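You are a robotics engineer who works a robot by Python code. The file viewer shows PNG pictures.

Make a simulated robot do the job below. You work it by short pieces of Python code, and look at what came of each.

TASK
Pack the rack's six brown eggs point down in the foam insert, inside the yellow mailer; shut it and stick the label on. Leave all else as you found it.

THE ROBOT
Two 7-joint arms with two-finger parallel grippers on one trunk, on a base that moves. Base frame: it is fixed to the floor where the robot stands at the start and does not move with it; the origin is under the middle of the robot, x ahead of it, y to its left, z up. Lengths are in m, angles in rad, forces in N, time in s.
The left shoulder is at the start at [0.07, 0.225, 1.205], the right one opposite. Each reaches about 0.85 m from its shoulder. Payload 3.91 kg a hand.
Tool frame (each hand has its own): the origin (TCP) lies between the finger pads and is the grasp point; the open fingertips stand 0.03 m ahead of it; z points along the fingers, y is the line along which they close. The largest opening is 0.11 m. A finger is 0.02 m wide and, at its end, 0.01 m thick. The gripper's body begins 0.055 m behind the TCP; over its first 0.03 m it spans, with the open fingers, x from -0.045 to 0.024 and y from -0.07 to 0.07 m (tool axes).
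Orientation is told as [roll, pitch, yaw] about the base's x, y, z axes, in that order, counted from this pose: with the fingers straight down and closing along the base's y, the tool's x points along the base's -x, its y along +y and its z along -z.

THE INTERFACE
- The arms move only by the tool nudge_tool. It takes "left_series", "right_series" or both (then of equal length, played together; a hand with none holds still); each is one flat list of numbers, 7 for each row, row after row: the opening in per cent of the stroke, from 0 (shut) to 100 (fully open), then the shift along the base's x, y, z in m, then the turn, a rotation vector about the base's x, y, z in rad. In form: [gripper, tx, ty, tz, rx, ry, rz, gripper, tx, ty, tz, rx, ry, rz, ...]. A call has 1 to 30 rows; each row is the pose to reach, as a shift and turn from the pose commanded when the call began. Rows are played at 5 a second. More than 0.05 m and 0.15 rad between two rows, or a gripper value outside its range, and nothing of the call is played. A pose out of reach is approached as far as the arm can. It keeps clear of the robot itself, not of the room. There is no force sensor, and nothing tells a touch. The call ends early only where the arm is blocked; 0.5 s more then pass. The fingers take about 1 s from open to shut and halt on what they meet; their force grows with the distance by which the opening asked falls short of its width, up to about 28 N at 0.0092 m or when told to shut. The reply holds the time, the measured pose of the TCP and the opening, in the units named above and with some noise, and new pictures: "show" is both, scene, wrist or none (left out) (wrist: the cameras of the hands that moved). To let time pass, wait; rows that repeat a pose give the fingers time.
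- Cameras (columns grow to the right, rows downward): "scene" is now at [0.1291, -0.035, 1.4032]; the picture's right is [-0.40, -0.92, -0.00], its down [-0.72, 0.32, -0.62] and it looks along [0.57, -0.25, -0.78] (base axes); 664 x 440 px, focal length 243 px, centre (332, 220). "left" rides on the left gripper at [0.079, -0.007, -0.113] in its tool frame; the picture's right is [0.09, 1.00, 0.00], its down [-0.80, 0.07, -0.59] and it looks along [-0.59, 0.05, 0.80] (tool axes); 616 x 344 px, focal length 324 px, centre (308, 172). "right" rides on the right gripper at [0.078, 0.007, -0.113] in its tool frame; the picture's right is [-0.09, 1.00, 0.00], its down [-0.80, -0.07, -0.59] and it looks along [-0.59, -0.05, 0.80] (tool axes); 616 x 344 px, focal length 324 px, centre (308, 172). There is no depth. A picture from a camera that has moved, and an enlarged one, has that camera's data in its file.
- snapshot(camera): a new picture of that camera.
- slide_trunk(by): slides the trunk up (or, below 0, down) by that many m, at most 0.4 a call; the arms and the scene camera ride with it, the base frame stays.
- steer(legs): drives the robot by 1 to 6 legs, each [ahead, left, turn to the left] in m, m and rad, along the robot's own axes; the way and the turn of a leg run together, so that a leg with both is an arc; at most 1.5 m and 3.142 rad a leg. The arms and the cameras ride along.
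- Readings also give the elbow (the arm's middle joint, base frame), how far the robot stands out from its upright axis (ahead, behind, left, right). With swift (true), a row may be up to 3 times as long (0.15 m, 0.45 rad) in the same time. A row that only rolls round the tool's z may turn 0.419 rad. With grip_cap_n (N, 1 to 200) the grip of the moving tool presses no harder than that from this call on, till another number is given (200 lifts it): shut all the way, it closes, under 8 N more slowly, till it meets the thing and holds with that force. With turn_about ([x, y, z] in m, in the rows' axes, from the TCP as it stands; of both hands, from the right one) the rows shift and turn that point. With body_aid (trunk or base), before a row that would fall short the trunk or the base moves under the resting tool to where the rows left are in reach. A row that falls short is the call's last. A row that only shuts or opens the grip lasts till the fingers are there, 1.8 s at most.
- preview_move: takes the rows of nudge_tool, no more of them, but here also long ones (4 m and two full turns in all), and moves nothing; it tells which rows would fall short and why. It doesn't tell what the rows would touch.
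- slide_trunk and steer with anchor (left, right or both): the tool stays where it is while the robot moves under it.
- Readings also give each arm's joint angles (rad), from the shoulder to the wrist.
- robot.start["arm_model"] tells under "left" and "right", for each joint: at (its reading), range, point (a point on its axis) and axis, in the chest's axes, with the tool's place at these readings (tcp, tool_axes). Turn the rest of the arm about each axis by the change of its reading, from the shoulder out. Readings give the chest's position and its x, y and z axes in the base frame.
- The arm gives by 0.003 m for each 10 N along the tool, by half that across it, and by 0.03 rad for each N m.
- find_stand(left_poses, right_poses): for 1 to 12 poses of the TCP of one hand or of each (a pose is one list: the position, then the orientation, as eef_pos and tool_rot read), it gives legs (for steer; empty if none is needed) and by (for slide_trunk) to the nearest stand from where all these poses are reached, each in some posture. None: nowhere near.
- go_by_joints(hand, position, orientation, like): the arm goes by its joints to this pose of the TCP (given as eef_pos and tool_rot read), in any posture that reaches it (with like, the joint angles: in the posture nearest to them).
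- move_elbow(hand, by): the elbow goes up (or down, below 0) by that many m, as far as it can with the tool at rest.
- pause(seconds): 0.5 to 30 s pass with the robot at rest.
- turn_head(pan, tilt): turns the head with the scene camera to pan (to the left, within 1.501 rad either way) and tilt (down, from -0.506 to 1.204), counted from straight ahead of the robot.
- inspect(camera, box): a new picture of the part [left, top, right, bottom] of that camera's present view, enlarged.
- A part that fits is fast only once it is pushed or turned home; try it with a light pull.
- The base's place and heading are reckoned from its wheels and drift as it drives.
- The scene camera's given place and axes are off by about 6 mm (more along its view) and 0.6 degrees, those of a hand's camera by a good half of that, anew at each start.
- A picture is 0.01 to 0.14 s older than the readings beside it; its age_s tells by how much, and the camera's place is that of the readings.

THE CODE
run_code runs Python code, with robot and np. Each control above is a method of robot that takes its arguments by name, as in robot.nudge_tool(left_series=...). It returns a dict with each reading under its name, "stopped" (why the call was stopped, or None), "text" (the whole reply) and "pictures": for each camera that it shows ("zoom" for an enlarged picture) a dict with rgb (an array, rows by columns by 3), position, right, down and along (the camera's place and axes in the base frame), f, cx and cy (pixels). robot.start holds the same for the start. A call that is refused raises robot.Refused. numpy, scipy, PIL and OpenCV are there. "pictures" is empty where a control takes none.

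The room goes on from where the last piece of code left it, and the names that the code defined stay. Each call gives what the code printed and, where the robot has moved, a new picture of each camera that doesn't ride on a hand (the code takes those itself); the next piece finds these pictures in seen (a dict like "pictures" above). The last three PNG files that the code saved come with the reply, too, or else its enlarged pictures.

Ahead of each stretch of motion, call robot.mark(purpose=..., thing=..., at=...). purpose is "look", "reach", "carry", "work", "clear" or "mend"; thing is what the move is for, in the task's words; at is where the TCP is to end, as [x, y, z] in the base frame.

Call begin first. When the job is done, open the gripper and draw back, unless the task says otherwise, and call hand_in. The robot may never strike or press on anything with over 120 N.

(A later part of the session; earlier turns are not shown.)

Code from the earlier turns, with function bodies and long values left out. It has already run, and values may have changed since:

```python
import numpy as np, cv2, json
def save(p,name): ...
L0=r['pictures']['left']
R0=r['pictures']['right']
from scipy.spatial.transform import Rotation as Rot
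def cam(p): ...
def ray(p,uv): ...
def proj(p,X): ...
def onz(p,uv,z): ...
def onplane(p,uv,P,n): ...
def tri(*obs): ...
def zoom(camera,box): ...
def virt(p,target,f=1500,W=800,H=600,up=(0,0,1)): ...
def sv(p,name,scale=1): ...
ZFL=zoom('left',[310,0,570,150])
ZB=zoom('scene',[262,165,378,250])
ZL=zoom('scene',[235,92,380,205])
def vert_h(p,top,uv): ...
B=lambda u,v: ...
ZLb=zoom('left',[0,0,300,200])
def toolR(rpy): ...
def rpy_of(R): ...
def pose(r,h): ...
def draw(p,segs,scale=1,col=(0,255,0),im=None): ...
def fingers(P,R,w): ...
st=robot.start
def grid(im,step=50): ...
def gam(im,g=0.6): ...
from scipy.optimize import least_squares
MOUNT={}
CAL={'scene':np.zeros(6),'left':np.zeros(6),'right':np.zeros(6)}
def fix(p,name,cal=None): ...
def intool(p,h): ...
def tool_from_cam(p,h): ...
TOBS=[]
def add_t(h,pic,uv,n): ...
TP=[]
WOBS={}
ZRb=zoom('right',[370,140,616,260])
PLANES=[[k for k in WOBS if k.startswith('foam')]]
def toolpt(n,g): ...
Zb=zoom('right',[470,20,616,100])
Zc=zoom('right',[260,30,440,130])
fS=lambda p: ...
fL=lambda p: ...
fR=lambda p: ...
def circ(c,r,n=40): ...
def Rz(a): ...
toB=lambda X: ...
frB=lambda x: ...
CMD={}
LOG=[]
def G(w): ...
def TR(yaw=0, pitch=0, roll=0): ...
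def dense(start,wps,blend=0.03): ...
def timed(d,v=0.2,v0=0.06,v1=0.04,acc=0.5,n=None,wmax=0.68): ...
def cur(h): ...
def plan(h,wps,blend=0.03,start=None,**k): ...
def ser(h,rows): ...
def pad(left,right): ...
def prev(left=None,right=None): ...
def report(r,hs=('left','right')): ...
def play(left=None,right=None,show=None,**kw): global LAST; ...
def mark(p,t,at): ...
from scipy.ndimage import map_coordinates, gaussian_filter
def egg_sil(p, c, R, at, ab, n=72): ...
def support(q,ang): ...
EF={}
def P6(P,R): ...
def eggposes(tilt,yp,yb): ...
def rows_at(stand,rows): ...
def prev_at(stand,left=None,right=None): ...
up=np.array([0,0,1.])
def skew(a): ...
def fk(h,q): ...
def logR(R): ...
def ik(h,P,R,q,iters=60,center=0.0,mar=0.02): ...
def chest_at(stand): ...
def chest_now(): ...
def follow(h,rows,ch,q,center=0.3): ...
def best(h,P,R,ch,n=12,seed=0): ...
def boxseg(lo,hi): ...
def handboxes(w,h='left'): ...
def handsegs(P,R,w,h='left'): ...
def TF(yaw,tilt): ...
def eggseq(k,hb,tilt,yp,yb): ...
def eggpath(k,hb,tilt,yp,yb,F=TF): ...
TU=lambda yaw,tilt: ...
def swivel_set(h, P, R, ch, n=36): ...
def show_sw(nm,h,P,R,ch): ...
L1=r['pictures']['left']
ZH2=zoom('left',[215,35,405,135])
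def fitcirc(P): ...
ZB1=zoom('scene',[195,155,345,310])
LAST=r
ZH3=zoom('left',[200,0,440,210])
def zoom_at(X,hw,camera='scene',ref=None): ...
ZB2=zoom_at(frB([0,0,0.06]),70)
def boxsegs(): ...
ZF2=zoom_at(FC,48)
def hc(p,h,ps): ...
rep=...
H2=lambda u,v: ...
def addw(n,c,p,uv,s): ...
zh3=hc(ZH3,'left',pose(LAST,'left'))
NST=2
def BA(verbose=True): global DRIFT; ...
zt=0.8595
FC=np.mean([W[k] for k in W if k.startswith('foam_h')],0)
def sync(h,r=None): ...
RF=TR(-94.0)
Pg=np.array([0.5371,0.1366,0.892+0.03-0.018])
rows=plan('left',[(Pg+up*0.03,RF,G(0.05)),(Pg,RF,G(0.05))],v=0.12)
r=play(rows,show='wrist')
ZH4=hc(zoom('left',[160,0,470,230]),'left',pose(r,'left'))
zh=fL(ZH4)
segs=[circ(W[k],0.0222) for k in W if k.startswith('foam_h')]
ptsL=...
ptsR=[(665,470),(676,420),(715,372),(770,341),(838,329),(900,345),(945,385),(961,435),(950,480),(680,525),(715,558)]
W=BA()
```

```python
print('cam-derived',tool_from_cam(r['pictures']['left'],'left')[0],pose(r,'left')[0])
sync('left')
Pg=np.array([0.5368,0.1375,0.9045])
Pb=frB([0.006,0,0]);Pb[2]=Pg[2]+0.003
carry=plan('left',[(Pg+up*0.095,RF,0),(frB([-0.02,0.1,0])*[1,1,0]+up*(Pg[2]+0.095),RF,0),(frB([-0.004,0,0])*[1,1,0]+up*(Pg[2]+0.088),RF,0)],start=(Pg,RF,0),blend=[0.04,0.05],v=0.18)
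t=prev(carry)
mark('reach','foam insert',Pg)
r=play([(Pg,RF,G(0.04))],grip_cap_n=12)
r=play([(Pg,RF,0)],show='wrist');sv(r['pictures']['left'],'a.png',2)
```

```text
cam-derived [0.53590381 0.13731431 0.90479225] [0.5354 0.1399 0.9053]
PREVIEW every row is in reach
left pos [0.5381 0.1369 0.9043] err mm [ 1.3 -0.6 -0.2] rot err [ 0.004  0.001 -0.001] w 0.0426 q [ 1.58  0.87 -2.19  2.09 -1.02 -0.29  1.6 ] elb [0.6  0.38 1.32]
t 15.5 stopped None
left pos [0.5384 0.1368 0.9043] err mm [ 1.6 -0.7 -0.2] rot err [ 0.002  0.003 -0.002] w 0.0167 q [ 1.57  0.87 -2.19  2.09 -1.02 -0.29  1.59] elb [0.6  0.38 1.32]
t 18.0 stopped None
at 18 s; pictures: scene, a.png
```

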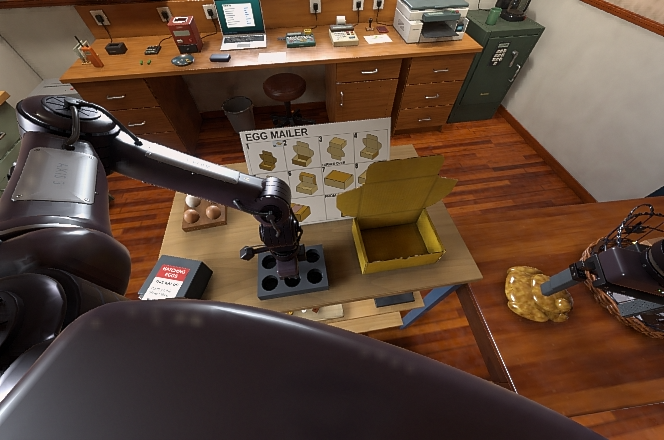

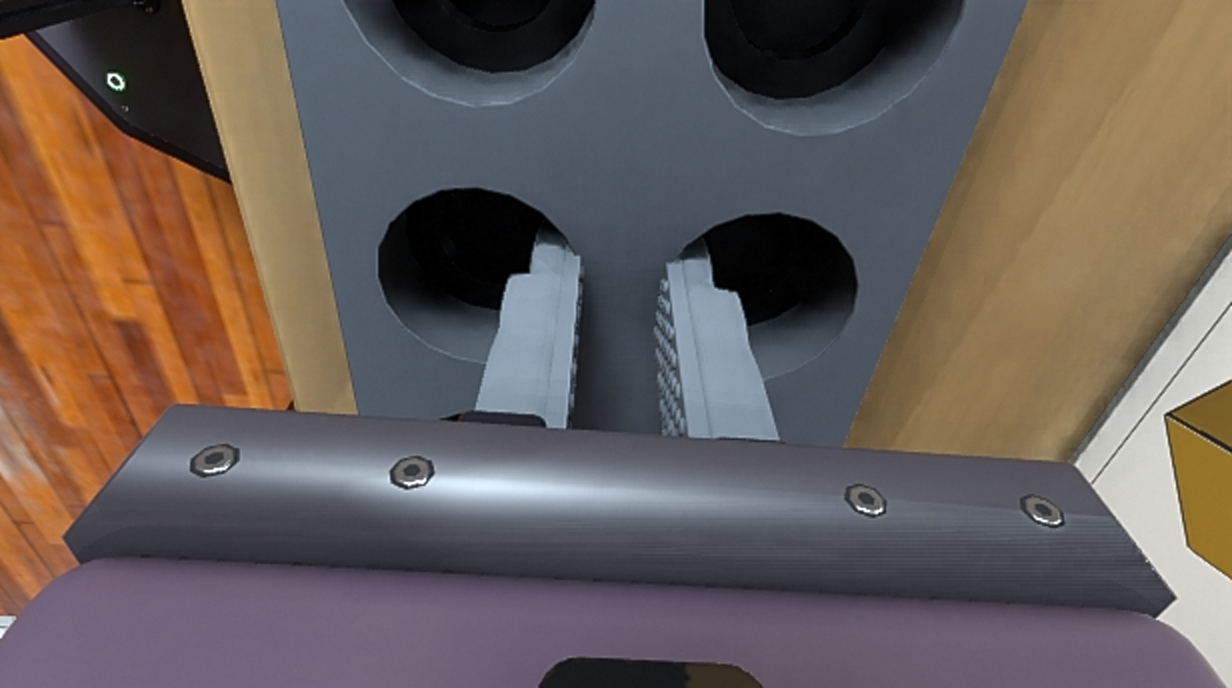

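```python
print('cam-derived',tool_from_cam(r['pictures']['left'],'left')[0],pose(r,'left')[0],CMD['left']['P'])
def repose(p,src):
    q=dict(p);q.update({k:src[k] for k in('position','right','down','along')});return q
WOBS_read={n:list(v) for n,v in WOBS.items()};TP_read=list(TP)
L4=dict(position=None)
Rr=tool_from_cam(ZH4,'left')[1];L4=repose(ZH4,ZH4);L4['position']=np.array([0.53590381,0.13731431,0.90479225])+Rr@MOUNT['left'][0]
srcs=[(rep[id(ZFL)],L0),(rep[id(ZH2)],ZH2),(rep[id(ZRb)],R0),(zh3,ZH3),(ZH4,L4)]
memo={}
def unrep(p):
    for a,b in srcs:
        if np.allclose(a['position'],p['position'],atol=1e-5): return memo.setdefault(id(p),repose(p,b))
    return p
for n in WOBS: WOBS[n]=[(o[0],unrep(o[1]),o[2],o[3]) for o in WOBS[n]]
TP[0]=tool_from_cam(L0,'left');TP[1]=tool_from_cam(R0,'right')
W=BA()
print(tool_from_cam(ZH2,'left')[0],tool_from_cam(L1,'left')[0])
```

```text
cam-derived [0.53757159 0.13506844 0.90407155] [0.5384 0.1368 0.9043] [0.5368 0.1375 0.9045]
{'scene': array([ 0.0008,  0.0026, -0.014 , -0.0003,  0.001 ,  0.0022]), 'left': array([-0.0011,  0.0003,  0.0017, -0.0013,  0.003 , -0.0013]), 'right': array([ 0.0013, -0.003 , -0.001 , -0.0028, -0.004 , -0.0006])} g [ 0.0233  0.0251  0.0458 -0.0638  0.0096  0.0004  0.0294] drift [[-0.0012 -0.0014 -0.0044]] cost 25.02702763919635
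dP [[-0.0008, 0.0006, -0.0001, -0.0003, -0.0007, -0.0002], [0.0001, 0.0001, 0.0001, -0.0005, 0.0001, 0.001], [0.0008, 0.0001, -0.0002, -0.0001, 0.0008, -0.0001], [-0.0001, 0.0, 0.0, -0.0, -0.0003, -0.0], [-0.0002, -0.0003, -0.0, 0.0005, -0.0005, -0.0001], [0.0002, 0.0001, -0.0001, -0.0002, 0.0003, 0.0], [0.0, -0.0005, 0.0003, 0.0004, -0.0, 0.0003], [0.0, 0.0, 0.0, -0.0003, -0.0, 0.0003]]
bad []
foam_farL [0.6081 0.225  0.8938]
foam_farR [0.5952 0.0382 0.8938]
foam_nearL [0.4817 0.2336 0.8939]
foam_h_farL [0.5727 0.1947 0.8939]
foam_h_farM [0.5685 0.1341 0.8938]
foam_h_farR [0.5645 0.0733 0.8938]
foam_h_nL [0.5112 0.1991 0.8939]
foam_h_nM [0.507  0.1382 0.8939]
foam_h_nR [0.5027 0.0774 0.8939]
box_FLtop [ 0.4897 -0.0595  0.9365]
box_BLtop [ 0.6415 -0.0699  0.9344]
box_BRin [ 0.6182 -0.2821  0.864 ]
box_FRbot [ 0.4742 -0.2818  0.8603]
box_FRtop [ 0.4737 -0.2818  0.9358]
sh_hole [0.5253 0.0975 0.4782]
sh_white [0.5354 0.1436 0.4784]
sh_gold [0.5391 0.2027 0.4857]
sh_baseL [ 0.4757 -0.1565  0.4767]
sh_baseR [ 0.4661 -0.3227  0.4705]
lid_m1 [ 0.63   -0.2036  1.0101]
lid_m2 [ 0.6294 -0.2033  0.9968]
lid_L1 [ 0.6421 -0.0164  1.0511]
lid_TL [ 0.6362 -0.081   1.0814]
lid_TR [ 0.6279 -0.2823  1.0773]
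lid_R1 [ 0.619  -0.3453  1.0502]
[0.53750496 0.13548253 0.97577164] [0.53750496 0.13548253 0.97577164]
at 18 s; pictures: none, as the robot has not moved
```

```python
zt=0.8605;CB=np.array([0.5576,-0.1758,zt]);RB=Rz(np.radians(-4.0))
def sync(h,quiet=False):
    p=robot.snapshot(camera=h)['pictures'][h];P,R=tool_from_cam(p,h);U,_,Vt=np.linalg.svd(R);R=U@Vt
    if not quiet:print('sync',h,((P-CMD[h]['P'])*1000).round(1),Rot.from_matrix(R@CMD[h]['R'].T).as_rotvec().round(3))
    CMD[h].update(P=P,R=R);return p
sync('left');Pg=CMD['left']['P'].copy();zg=Pg[2]
def at_box(u,v,zw): P=frB([u,v,0]);P[2]=zw;return P
carry=plan('left',[(Pg+up*0.098,RF,0),(at_box(-0.02,0.1,zg+0.098),RF,0),(at_box(0,0,zg+0.088),RF,0)],blend=[0.035,0.05],v=0.18)
t=prev(carry)
mark('carry','foam insert',carry[-1][0])
r=play(carry);p=sync('left');sv(p,'a.png',2)
def foamsegs(C,R): return [C+s@R.T for s in boxseg([-.0633,-.0936,-.033],[.0633,.0936,0])]
z=zoom_at(frB([0,0,0.08]),75)
sv(draw(fS(z),boxsegs()+foamsegs(CMD['left']['P']+up*(0.8938-zg),RB),scale=2),'b.png')
```

```text
sync left [ 0.8 -2.4 -0.4] [ 0.002  0.002 -0.003]
PREVIEW every row is in reach
left pos [ 0.5578 -0.1738  0.9927] err mm [0.2 2.  0.6] rot err [-0.004  0.    -0.   ] w 0.0167 q [ 1.64 -0.07 -1.95  1.15 -1.24  0.22  1.7 ] elb [0.55 0.11 1.34]
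t 21.2 stopped None
sync left [ 2.2  0.1 -1.2] [-0.004 -0.003  0.001]
at 21 s; pictures: scene, a.png, b.png
```

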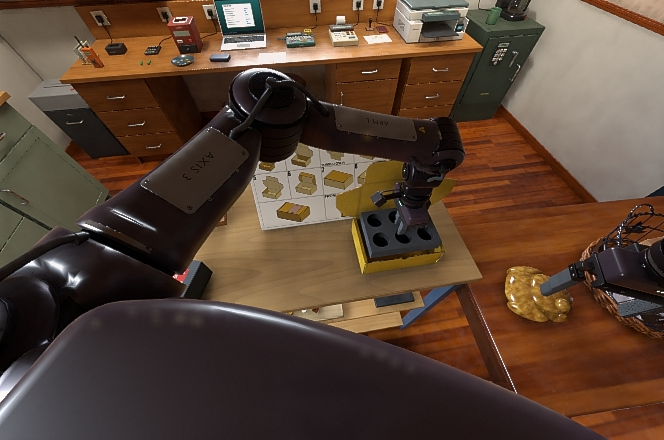

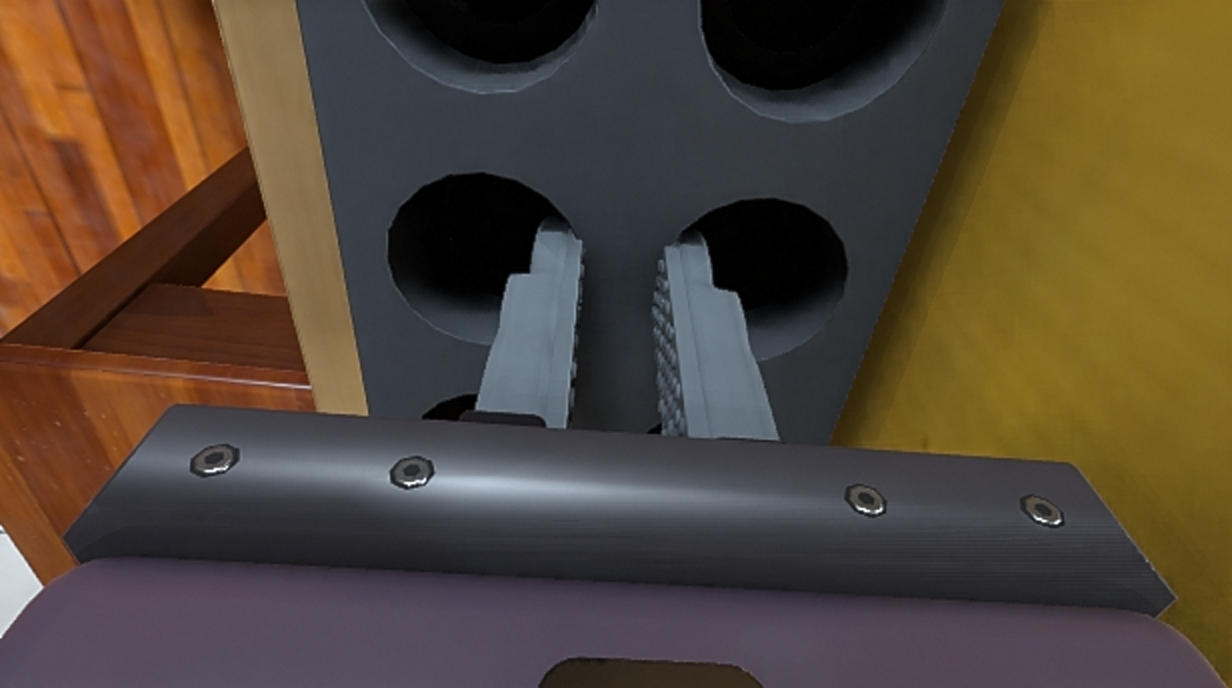

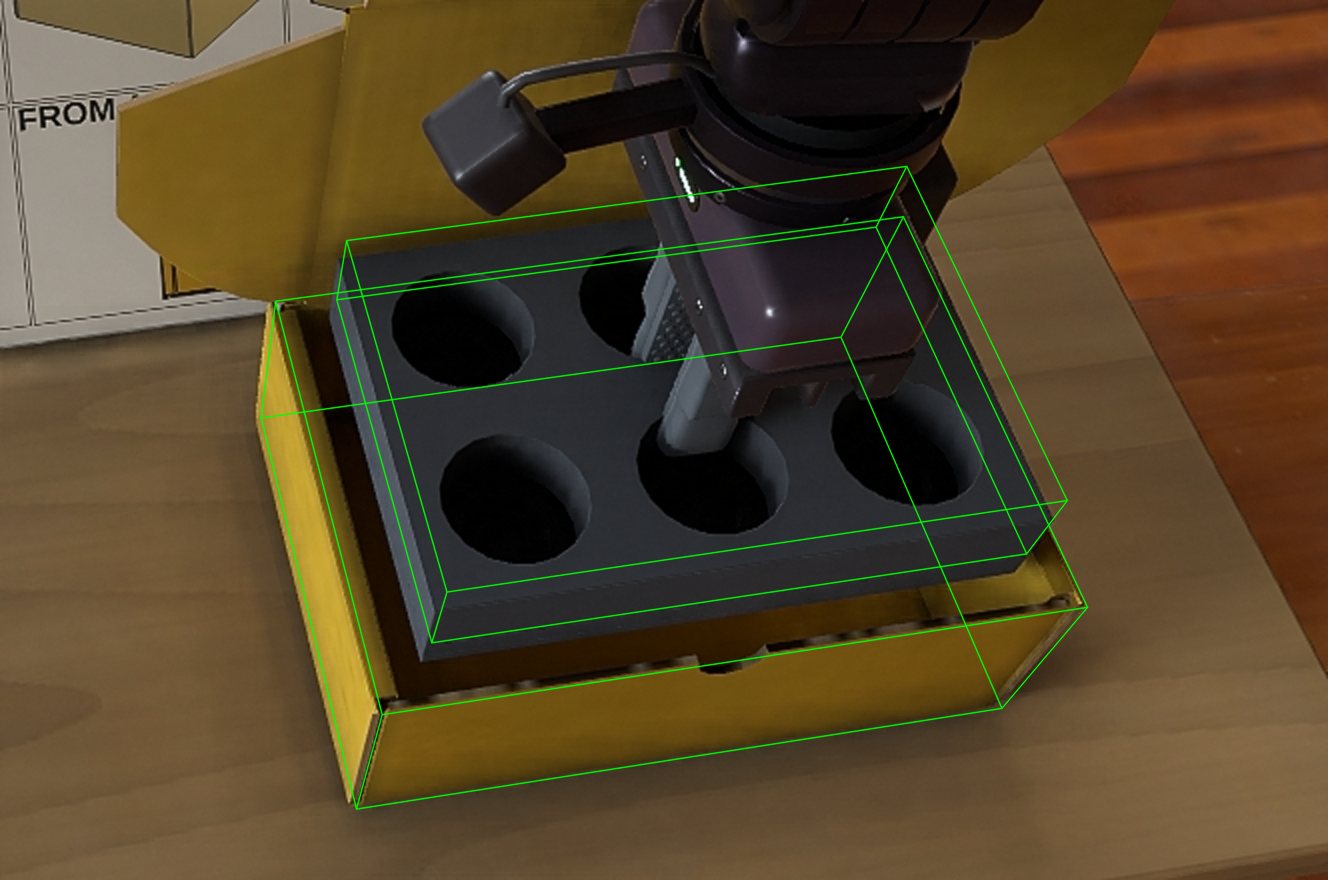

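```python
pl=fL(p)
ptsL=[(387,245),(400,205),(437,180),(480,172),(525,183),(562,212),(398,292),(430,326),(480,344)]
ptsR=[(848,265),(838,232),(808,207),(765,197),(722,206),(688,228),(838,312),(805,343),(765,359)]
for z_ in np.arange(0.968,0.984,0.002):
    a=fitcirc([onz(pl,H2(*u),z_) for u in ptsL]);b=fitcirc([onz(pl,H2(*u),z_) for u in ptsR]);c=(a[0]+b[0])/2
    print(round(z_,3),np.linalg.norm(a[0]-b[0]).round(4),round(a[1],4),round(b[1],4),toB([c[0],c[1],z_]).round(4),np.degrees(np.arctan2(*(b[0]-a[0])[::-1])).round(2))
    Q=np.array([onz(fS(z),H2(*u),z_) for u in((333,260),(436,610),(1055,519))]);print('    scene',toB(Q).round(4).tolist())
print(CMD['left']['P'],toB(CMD['left']['P']))
print([toB(onz(fS(z),H2(*u),zt+.075)).round(4) for u in((266,302),(375,711),(1083,606))])
```

```text
0.968 0.0641 0.0234 0.0232 [ 0.0028 -0.0017  0.1075] -3.87
    scene [[0.0675, 0.0966, 0.1075], [-0.0603, 0.0951, 0.1075], [-0.0605, -0.0948, 0.1075]]
0.97 0.0631 0.0231 0.0228 [ 0.0026 -0.0005  0.1095] -3.87
    scene [[0.0661, 0.0971, 0.1095], [-0.0612, 0.0956, 0.1095], [-0.0614, -0.0936, 0.1095]]
0.972 0.0622 0.0227 0.0225 [0.0025 0.0007 0.1115] -3.87
    scene [[0.0647, 0.0976, 0.1115], [-0.0621, 0.0961, 0.1115], [-0.0624, -0.0924, 0.1115]]
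0.974 0.0612 0.0224 0.0221 [0.0024 0.0019 0.1135] -3.87
    scene [[0.0633, 0.0981, 0.1135], [-0.0631, 0.0967, 0.1135], [-0.0633, -0.0912, 0.1135]]
0.976 0.0603 0.022 0.0218 [0.0022 0.0031 0.1155] -3.87
    scene [[0.0619, 0.0986, 0.1155], [-0.064, 0.0972, 0.1155], [-0.0642, -0.09, 0.1155]]
0.978 0.0593 0.0217 0.0214 [0.0021 0.0043 0.1175] -3.87
    scene [[0.0605, 0.0992, 0.1175], [-0.0649, 0.0977, 0.1175], [-0.0652, -0.0889, 0.1175]]
0.98 0.0583 0.0213 0.0211 [0.002  0.0055 0.1195] -3.87
    scene [[0.0591, 0.0997, 0.1195], [-0.0659, 0.0982, 0.1195], [-0.0661, -0.0877, 0.1195]]
0.982 0.0574 0.021 0.0207 [0.0018 0.0067 0.1215] -3.87
    scene [[0.0577, 0.1002, 0.1215], [-0.0668, 0.0987, 0.1215], [-0.067, -0.0865, 0.1215]]
0.984 0.0564 0.0206 0.0204 [0.0017 0.0078 0.1235] -3.87
    scene [[0.0564, 0.1007, 0.1235], [-0.0677, 0.0992, 0.1235], [-0.068, -0.0853, 0.1235]]
[ 0.55975657 -0.17572204  0.99091234] [0.00214588 0.0002282  0.13041234]
[array([0.0765, 0.1146, 0.075 ]), array([-0.0748,  0.1131,  0.075 ]), array([-0.0756, -0.1101,  0.075 ])]
at 21 s; pictures: none, as the robot has not moved
```

```python
P0=CMD['left']['P'].copy();R_=CMD['left']['R'].copy()
Pd=P0+RB@[0.004,-0.0015,-0.0785]
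rows=plan('left',[(P0+RB@[0.001,-0.0015,-0.03],RF,0),(Pd,RF,0)],v=0.1,v1=0.02)
mark('carry','foam insert',Pd)
r=play(rows);p=sync('left');sv(gam(p['rgb']),'a.png',2)
z=zoom_at(frB([0,0,0.06]),68)
sv(draw(fS(z),boxsegs()+foamsegs(frB([0.006,0,0.036]),RB),scale=2,im=cv2.resize(gam(z['rgb']),None,fx=2,fy=2)),'b.png')
```

```text
left pos [ 0.5607 -0.177   0.914 ] err mm [-2.9  0.5  1.6] rot err [ 0.002  0.001 -0.001] w 0.0171 q [ 1.51 -0.14 -2.06  0.98 -1.12  0.2   1.65] elb [0.54 0.09 1.3 ]
t 22.7 stopped None
sync left [-0.6  0.4  1.8] [ 0.    -0.002 -0.001]
at 23 s; pictures: scene, a.png, b.png
```

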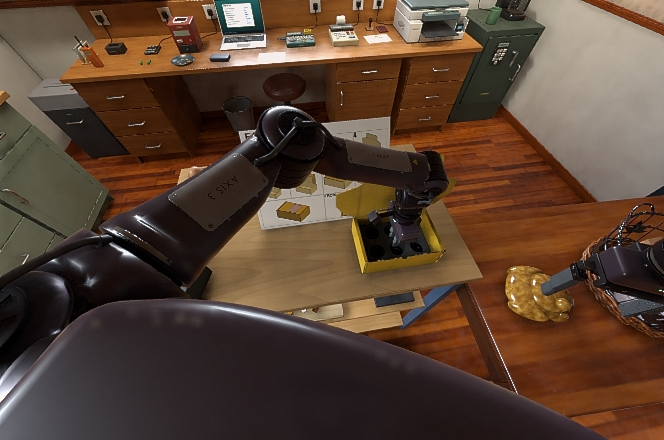

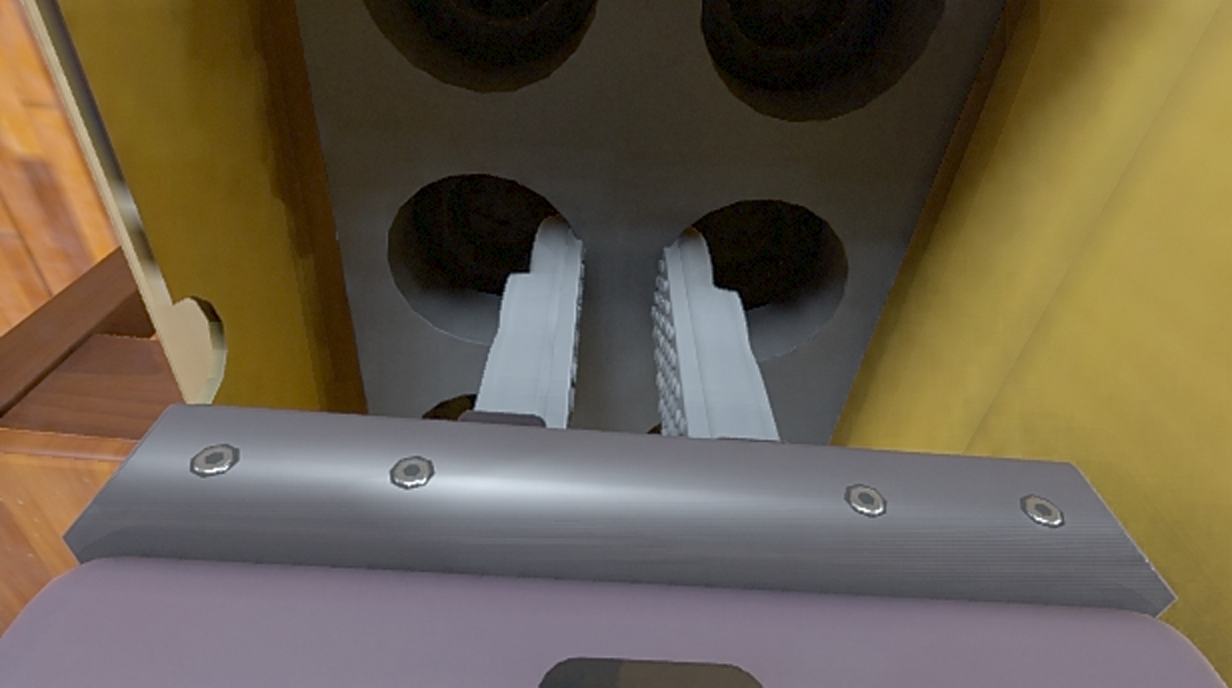

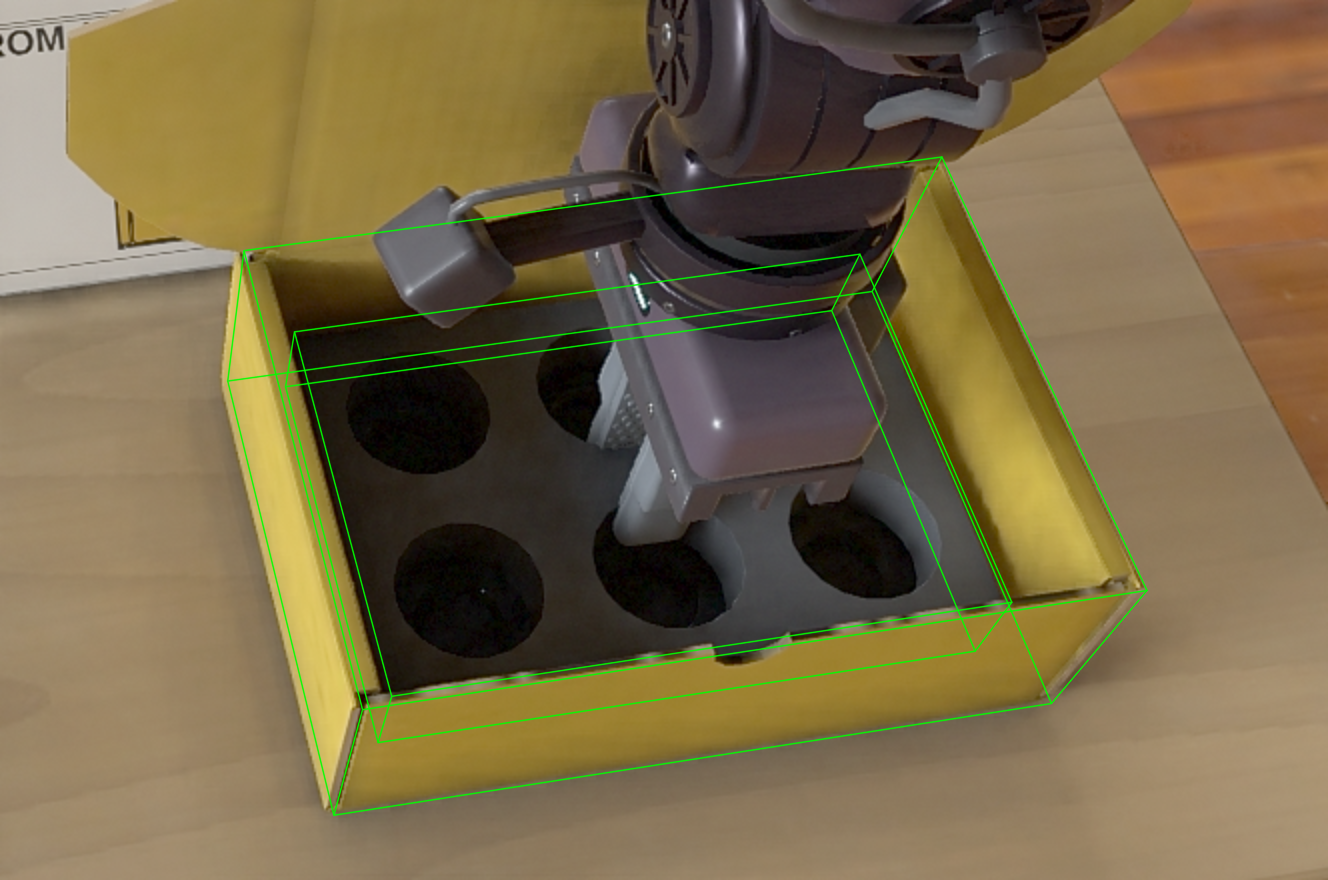

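```python
def fuse(h,gain=0.4,quiet=False):
    p=robot.snapshot(camera=h)['pictures'][h];P,R=tool_from_cam(p,h);Pr,Rr,w=pose(LAST,h);c=CMD[h]
    d=(0.6*P+0.4*Pr)-c['P'];e=(logR(R@c['R'].T)+logR(Rr@c['R'].T))/2
    if not quiet:print('fuse',h,'cam',((P-c['P'])*1000).round(1),'read',((Pr-c['P'])*1000).round(1),e.round(3))
    c['P']=c['P']+gain*d;c['R']=Rot.from_rotvec(gain*e).as_matrix()@c['R'];return p
CMD['left']['P']=CMD['left']['P']+[-0.0005,0,-0.0005]
def qnow(h): return np.array(LAST[h+'_joint angles'])
ch=chest_now()
def drift0(X): d=DRIFT[0];X=np.array(X);return X-np.array([d[0]-d[2]*X[1],d[1]+d[2]*(X[0]-0.55),0])
EP={k:drift0([EF[k][0]-0.0019,EF[k][1]-0.0012,0.8943]) for k in EF};print({k:v.round(4) for k,v in EP.items()})
CT=np.array([0.003,0,0.0255])
def tcp_for(C,R): return np.array(C)-R@CT
Rp=TU(10,30);Ppre=tcp_for(EP['R0'],Rp)+up*0.045-Rz(np.radians(10))@[0.02,0,0]
s=show_sw('pre','left',Ppre,Rp,ch)
cand=[x for x in s if 10<x[0]<60];qpre=max(cand,key=lambda x:x[1])[2];print(qpre.round(2))
for Pm,Rm in((np.array([0.53,-0.15,1.01]),RF),(np.array([0.55,0.05,1.01]),RF),(np.array([0.6,0.2,1.0]),TR(-70,0)),(np.array([0.68,0.32,0.99]),TR(-50,0))):
    o=follow('left',plan('left',[(CMD['left']['P']+up*0.085,RF,40),(Pm,Rm,40)]),ch,qnow('left'),center=0.1);qa=o[-1][0];print('via',Pm,max(x[1] for x in o).round(4),qa.round(2))
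    print([ (ch[0]+ch[1]@fk('left',qa+(qpre-qa)*t)[0]).round(2).tolist() for t in np.linspace(0,1,9)])
```

```text
{'L0': array([0.7869, 0.4235, 0.8943]), 'L1': array([0.8525, 0.4236, 0.8943]), 'L2': array([0.9187, 0.4239, 0.8943]), 'L3': array([0.986 , 0.425 , 0.8943]), 'R0': array([0.7871, 0.3555, 0.8943]), 'R1': array([0.8534, 0.3559, 0.8943]), 'R2': array([0.9193, 0.3562, 0.8943]), 'R3': array([0.9858, 0.3567, 0.8943])}
pre -107(0.07) -97(0.01) -11(0.32) 3(0.42) 8(0.48) 15(0.55) 18(0.44) 24(0.33) 41(0.24) 42(0.24) 63(0.30) 103(0.47) 109(0.26) 110(0.56) 111(0.55) 117(0.49) 118(0.48) 157(0.05) 159(0.04)
[-0.09  0.2   0.71  1.9  -0.92 -1.35  1.01]
via [ 0.53 -0.15  1.01] 0.0 [ 1.79 -0.04 -2.05  1.38 -1.13  0.31  1.89]
[[0.53, -0.15, 1.01], [0.42, -0.22, 1.03], [0.37, -0.27, 1.1], [0.4, -0.3, 1.17], [0.51, -0.28, 1.21], [0.64, -0.21, 1.19], [0.75, -0.07, 1.11], [0.8, 0.13, 1.02], [0.76, 0.35, 0.96]]
via [0.55 0.05 1.01] 0.0 [ 1.92  0.59 -2.16  2.06 -1.1   0.08  1.86]
[[0.55, 0.05, 1.01], [0.49, -0.06, 1.04], [0.46, -0.15, 1.1], [0.47, -0.2, 1.18], [0.55, -0.2, 1.24], [0.66, -0.15, 1.24], [0.76, -0.03, 1.18], [0.81, 0.14, 1.07], [0.76, 0.35, 0.96]]
via [0.6 0.2 1. ] 0.0 [ 1.9   1.2  -2.18  2.17 -1.26 -0.07  1.79]
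[[0.6, 0.2, 1.0], [0.62, 0.1, 1.03], [0.63, 0.0, 1.07], [0.63, -0.07, 1.12], [0.65, -0.1, 1.18], [0.71, -0.07, 1.21], [0.78, 0.02, 1.17], [0.82, 0.17, 1.08], [0.76, 0.35, 0.96]]
via [0.68 0.32 0.99] 0.0 [ 1.8   1.5  -2.06  1.88 -1.33 -0.06  1.59]
[[0.68, 0.32, 0.99], [0.73, 0.23, 1.02], [0.75, 0.13, 1.06], [0.75, 0.04, 1.1], [0.75, -0.01, 1.14], [0.78, -0.01, 1.16], [0.81, 0.06, 1.14], [0.82, 0.19, 1.07], [0.76, 0.35, 0.96]]
at 23 s; pictures: none, as the robot has not moved
```

```python
def roll(R,deg): return R@Rz(np.radians(deg))
P0=CMD['left']['P'].copy()
Pq=Ppre+[-0.01,0,0.012]
for rl in(35,50,65):
    Rq=roll(Rp,rl)
    wp=[(P0+RB@[-0.004,0,0.085],RF,G(0.045)),(np.array([0.57,0.03,1.0]),TR(-88),G(0.05)),(np.array([0.65,0.24,0.995]),roll(TU(0,8),75),G(0.056)),(Pq,Rq,G(0.06))]
    rows=plan('left',wp,blend=[0.035,0.08,0.08],start=(P0,RF,G(0.042)))
    o=follow('left',rows,ch,qnow('left'),center=0.1);print(rl,len(rows),max(x[1] for x in o).round(4),min(x[2] for x in o).round(2),o[-1][0].round(2),np.degrees(rpy_of(Rq)).round());prev(rows)
```

```text
35 21 0.0 0.24 [ 1.49  1.63 -1.9   1.97 -0.86 -0.58  1.85] [ 18. -24. -29.]
PREVIEW every row is in reach
50 20 0.0 0.24 [ 1.52  1.64 -1.93  1.97 -0.86 -0.58  1.58] [ 24. -19. -44.]
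PREVIEW every row is in reach
65 19 0.0 0.25 [ 1.55  1.64 -1.96  1.97 -0.86 -0.58  1.32] [ 28. -12. -58.]
PREVIEW every row is in reach
at 23 s; pictures: scene
```

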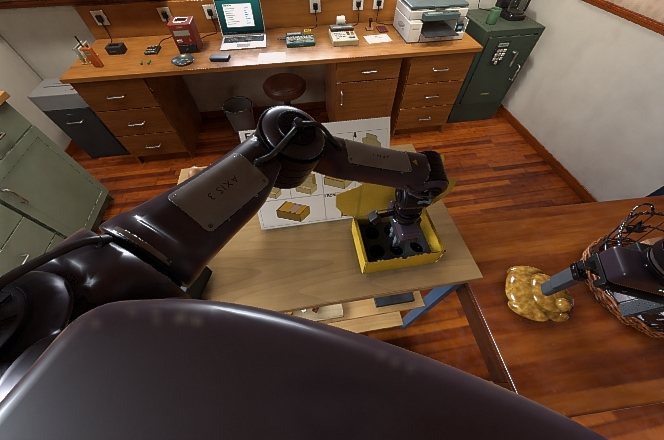

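```python
P0=CMD['left']['P'].copy()
Pu=P0+RB@[-0.003,0,0.08]
mark('clear','foam insert',Pu)
play([(P0,RF,G(0.044))])
r=play(plan('left',[(Pu,RF,G(0.046))],v=0.16,v1=0.1))
p=fuse('left');ZH5=zoom('left',[170,0,450,215])
FB=np.array([0.005,-0.0005,0.0362])
def holes(FB,yw=0): return {n:frB(FB+Rz(yw)@[su*0.0306,sv_*0.0612,0]) for n,(su,sv_) in dict(bL=(1,1),bM=(1,0),bR=(1,-1),fL=(-1,1),fM=(-1,0),fR=(-1,-1)).items()}
HO=holes(FB);segs=[circ(c,0.0222) for c in HO.values()]
sv(draw(fL(ZH5),segs+boxsegs(),im=cv2.resize(gam(ZH5['rgb'],0.45),None,fx=2,fy=2),scale=2),'a.png')
z=zoom_at(frB([0,0,0.06]),68)
sv(draw(fS(z),boxsegs()+segs,scale=2,im=cv2.resize(gam(z['rgb']),None,fx=2,fy=2)),'b.png')
```

```text
left pos [ 0.5624 -0.1756  0.914 ] err mm [-0.1  1.5  0.3] rot err [ 0.004  0.001 -0.001] w 0.0439 q [ 1.5  -0.15 -2.06  0.98 -1.12  0.2   1.65] elb [0.54 0.09 1.3 ]
t 24.0 stopped None
left pos [ 0.5596 -0.1758  0.9948] err mm [0.1 1.1 1.1] rot err [ 0.005 -0.     0.009] w 0.0453 q [ 1.67 -0.08 -1.97  1.14 -1.24  0.26  1.71] elb [0.55 0.11 1.35]
t 25.3 stopped None
fuse left cam [ 0.4 -0.3  0.9] read [0.1 1.1 1.1] [ 0.005 -0.001  0.009]
at 25 s; pictures: scene, a.png, b.png
```

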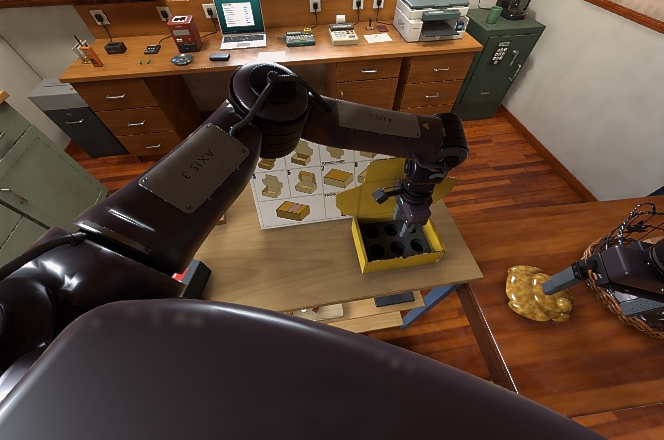

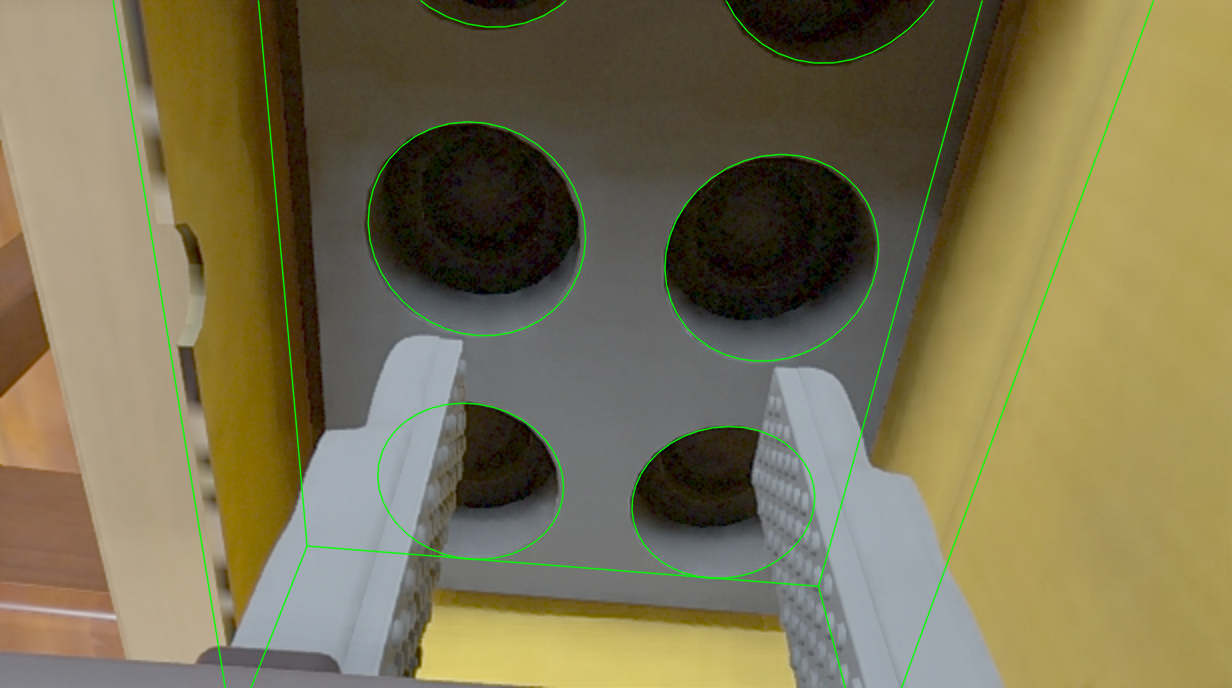

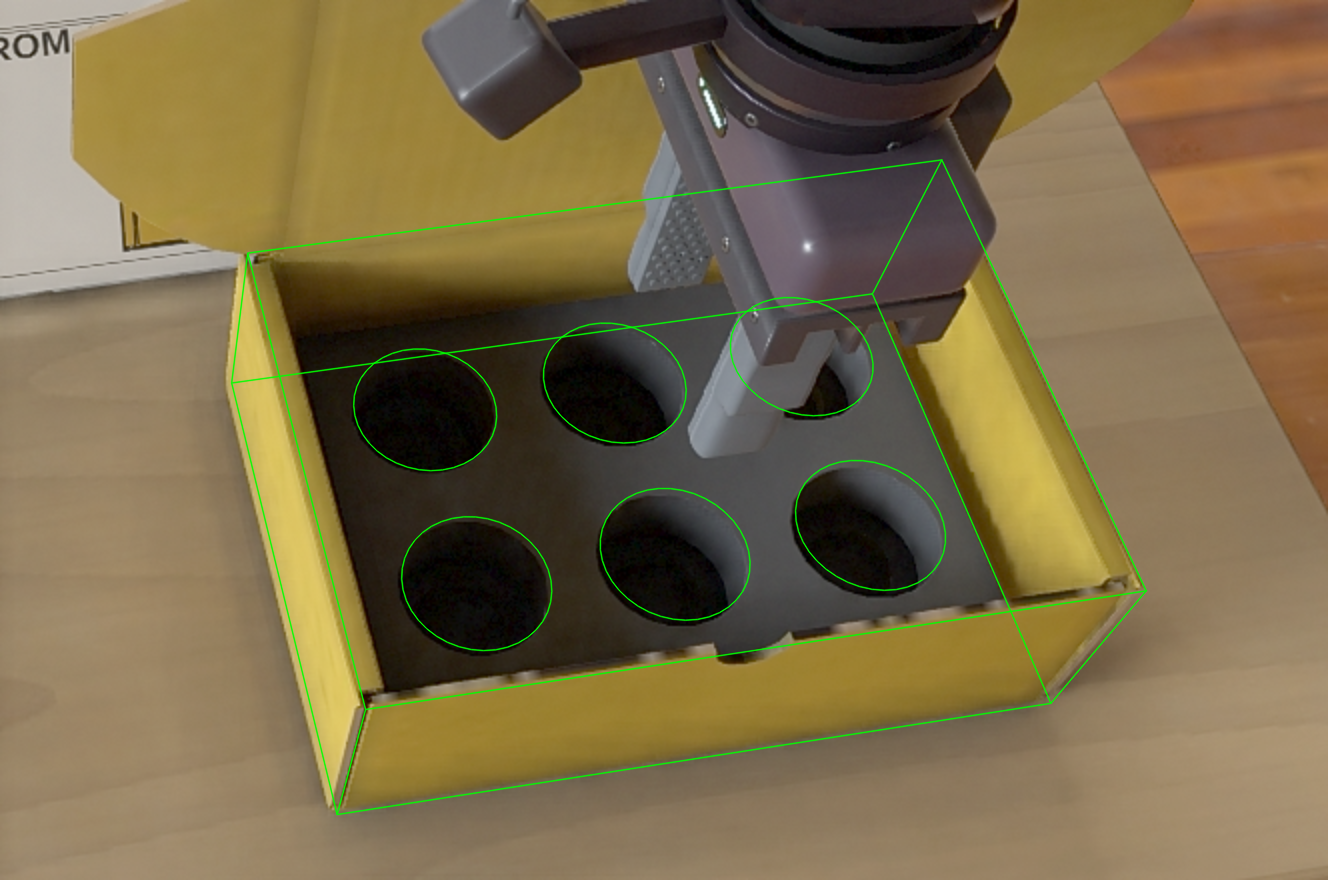

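```python
FB=np.array([0.0045,0.0,0.0360]);HO=holes(FB)
wp=[(np.array([0.565,0.03,1.003]),TR(-85),G(0.05)),(np.array([0.65,0.24,0.995]),roll(TU(0,8),55),G(0.056)),(Ppre,Rp,G(0.06))]
rows=plan('left',wp,blend=[0.08,0.08],v=0.22,v0=0.1)
o=follow('left',rows,chest_now(),qnow('left'),center=0.1);print(len(rows),max(x[1] for x in o).round(4),min(x[2] for x in o).round(2),o[-1][0].round(2));t=prev(rows)
assert 'every row' in t
mark('reach','brown egg',Ppre)
r=play(rows)
r=robot.move_elbow(hand='left',by=-0.25);LAST=r;report(r,['left']);print(r['text'][:300])
p=fuse('left');sv(draw(fL(p),[circ(c,0.0213) for c in EP.values()],scale=2),'a.png')
```

```text
21 0.0 0.24 [ 1.43  1.6  -1.87  1.92 -0.82 -0.56  2.44]
PREVIEW every row is in reach
left pos [0.7567 0.3515 0.9641] err mm [-0.7  1.2  1.2] rot err [-0.     0.003 -0.001] w 0.0593 q [ 1.65  1.61 -2.09  1.93 -0.82 -0.57  2.43] elb [0.47 0.55 1.32]
t 30.8 stopped None
left pos [0.7562 0.3515 0.9637] err mm [-1.2  1.2  0.8] rot err [-0.     0.003 -0.001] w 0.0593 q [ 1.97  1.63 -2.4   1.93 -0.83 -0.58  2.42] elb [0.46 0.55 1.31]
t 31.8 stopped None
t: 31.8
left_eef_pos: [0.7562, 0.3515, 0.9637]
left_tool_rot: [0.0, -0.521, 0.174]
left_gripper_width: 0.0593
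left_joint angles: [1.967, 1.628, -2.395, 1.929, -0.831, -0.585, 2.417]
left_elbow: [0.465, 0.5494, 1.3116]
left hand out of reach, approached as far as the arm can: row 1
right_eef_pos: [0.
fuse left cam [-1.8 -0.2  0.4] read [-1.2  1.2  0.8] [0.    0.002 0.   ]
at 32 s; pictures: scene, a.png
```

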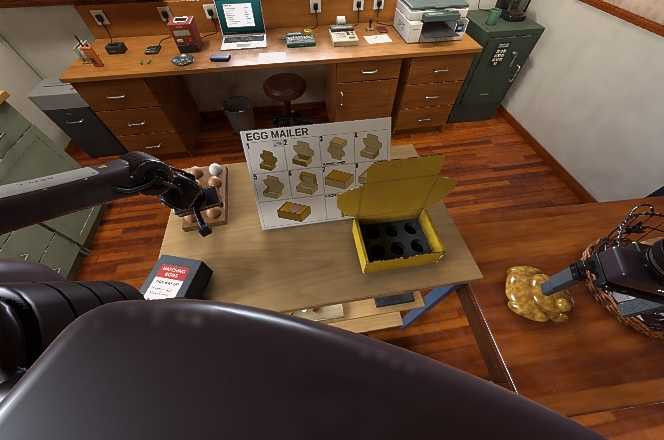

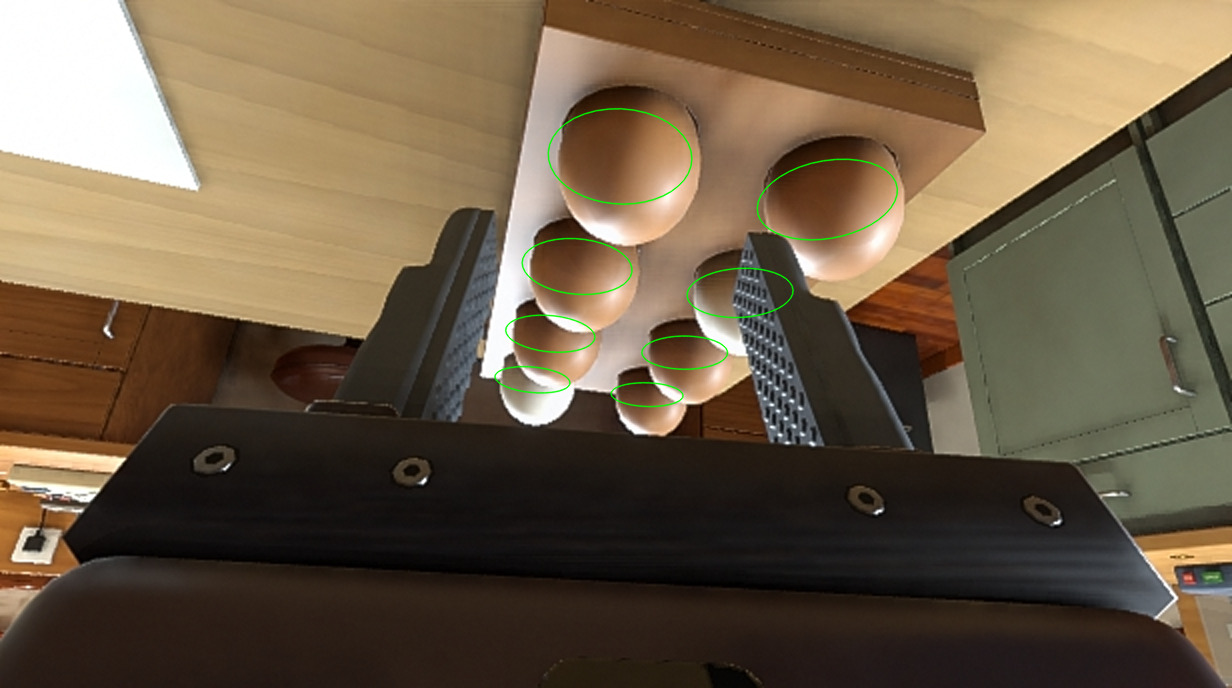

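```python
def egg_view(camera,c,ref=None,size=0.036):
    ref=robot.snapshot(camera=camera)['pictures'][camera] if ref is None else ref
    rf=fix(ref,camera);uv=proj(rf,c);d=np.linalg.norm(c-rf['position']);dz=(c-rf['position'])@rf['along']
    hw=max(ref['f']*size/dz*(d/dz)*1.25,ref['rgb'].shape[0]/12);H_,W_=ref['rgb'].shape[:2]
    z=fix(zoom(camera,[max(0,uv[0]-hw),max(0,uv[1]-hw),min(W_,uv[0]+hw),min(H_,uv[1]+hw)]),camera)
    return virt(z,c,f=200*d/size,W=400,H=400)
def egg_edges(v,x,a0=-190,a1=10,rngs=(20,10,5,4),freeR=False):
    im=gaussian_filter(v['rgb'].astype(float),(1.5,1.5,0));ang=np.radians(np.linspace(a0,a1,60));x=np.array(x,float);z0=x[2]
    for rng in rngs:
        s,q,d=support(egg_sil(v,x,0.0214,0.0247,0.031),ang)
        t=np.arange(-rng,rng+.1,.5);P=q[:,None]+d[:,None]*t[None,:,None]
        pr=np.stack([map_coordinates(im[...,j],[P[...,1]-.5,P[...,0]-.5],order=1) for j in range(3)],-1)
        gr=np.linalg.norm(np.gradient(np.log(pr+15),axis=1),axis=-1);so=s+t[gr.argmax(1)];ep=q+d*t[gr.argmax(1)][:,None]
        f=lambda y:np.concatenate([support(egg_sil(v,y,0.0214,0.0247,0.031),ang)[0]-so,[(y[2]-z0)/(0.01 if freeR else 0.0002)]])
        x=least_squares(f,x,x_scale=.001,loss='cauchy').x
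    t=v['rgb'].copy()
    for e in ep: cv2.circle(t,(int(e[0]),int(e[1])),1,(0,255,0),-1)
    return x,(v,ang,so),t
tiles=[];EO={k:[] for k in EP}
for k in EP:
    v=egg_view('left',EP[k]+[0,0.002,0],p);x,ob,t=egg_edges(v,EP[k]+[0,0.002,0]);x2=egg_edges(v,x,rngs=(4,),freeR=True)[0];EO[k].append(ob);tiles.append(t);print(k,x.round(4),(x-EP[k]).round(4),'free',x2.round(4))
sv(np.vstack([np.hstack(tiles[:4]),np.hstack(tiles[4:])]),'a.png')
ch=chest_now()
for k in('R1','R2'):
    Pk=tcp_for(EP[k],Rp)+up*0.045-Rz(np.radians(10))@[0.02,0,0]
    o=follow('left',plan('left',[(Pk,Rp,55)]),ch,qnow('left'),center=0.1);print(k,o[-1][0].round(2))
    s=swivel_set('left',Pk,Rp,ch,n=50);print([(a,q[:3].round(1).tolist()) for a,m,q in s if 0<a<130])
```

```text
L0 [0.789  0.4274 0.8933] [ 0.0021  0.0039 -0.001 ] free [0.7893 0.4276 0.8931]
L1 [0.854  0.427  0.8942] [ 0.0015  0.0034 -0.0001] free [0.855  0.4275 0.8938]
L2 [0.9222 0.4282 0.8937] [ 0.0035  0.0043 -0.0006] free [0.9237 0.4288 0.8932]
L3 [0.9858 0.4278 0.8947] [-0.0002  0.0028  0.0004] free [0.9846 0.4274 0.895 ]
R0 [0.7896 0.359  0.8933] [ 0.0026  0.0035 -0.001 ] free [0.7899 0.3591 0.8931]
R1 [0.8566 0.3594 0.8932] [ 0.0032  0.0035 -0.0011] free [0.8571 0.3595 0.893 ]
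R2 [0.9227 0.3597 0.8934] [ 0.0034  0.0036 -0.0009] free [0.923  0.3598 0.8933]
R3 [0.9874 0.36   0.8943] [0.0016 0.0033 0.    ] free [0.9872 0.36   0.8944]
R1 [ 1.57  1.43 -2.    1.66 -0.8  -0.45  2.41]
[(2, [0.1, 0.1, 0.6]), (7, [0.1, 0.2, 0.6]), (15, [0.1, 0.3, 0.6]), (18, [0.1, 0.3, 0.6]), (23, [0.0, 0.4, 0.6]), (28, [0.0, 0.5, 0.5]), (31, [0.0, 0.5, 0.5]), (38, [0.0, 0.6, 0.4]), (58, [-0.0, 0.9, 0.2]), (64, [-0.0, 0.9, 0.2]), (73, [-0.0, 1.1, 0.1]), (81, [-0.0, 1.2, -0.1]), (107, [0.9, 1.4, -1.3]), (110, [1.2, 1.4, -1.6]), (111, [1.4, 1.4, -1.8]), (118, [1.9, 1.4, -2.4]), (127, [-1.0, 1.9, 0.4])]
R2 [ 1.49  1.27 -1.91  1.37 -0.79 -0.32  2.34]
[(9, [0.3, 0.3, 0.5]), (18, [0.2, 0.4, 0.5]), (22, [0.2, 0.5, 0.5]), (27, [0.2, 0.5, 0.4]), (34, [0.2, 0.6, 0.4]), (38, [0.2, 0.7, 0.3]), (41, [0.2, 0.7, 0.3]), (43, [0.2, 0.7, 0.2]), (68, [0.3, 1.0, -0.1]), (76, [0.4, 1.1, -0.3]), (79, [0.4, 1.1, -0.4]), (102, [0.9, 1.3, -1.2]), (107, [1.1, 1.3, -1.5]), (108, [1.2, 1.3, -1.6]), (117, [1.6, 1.3, -2.0])]
at 32 s; pictures: a.png
```

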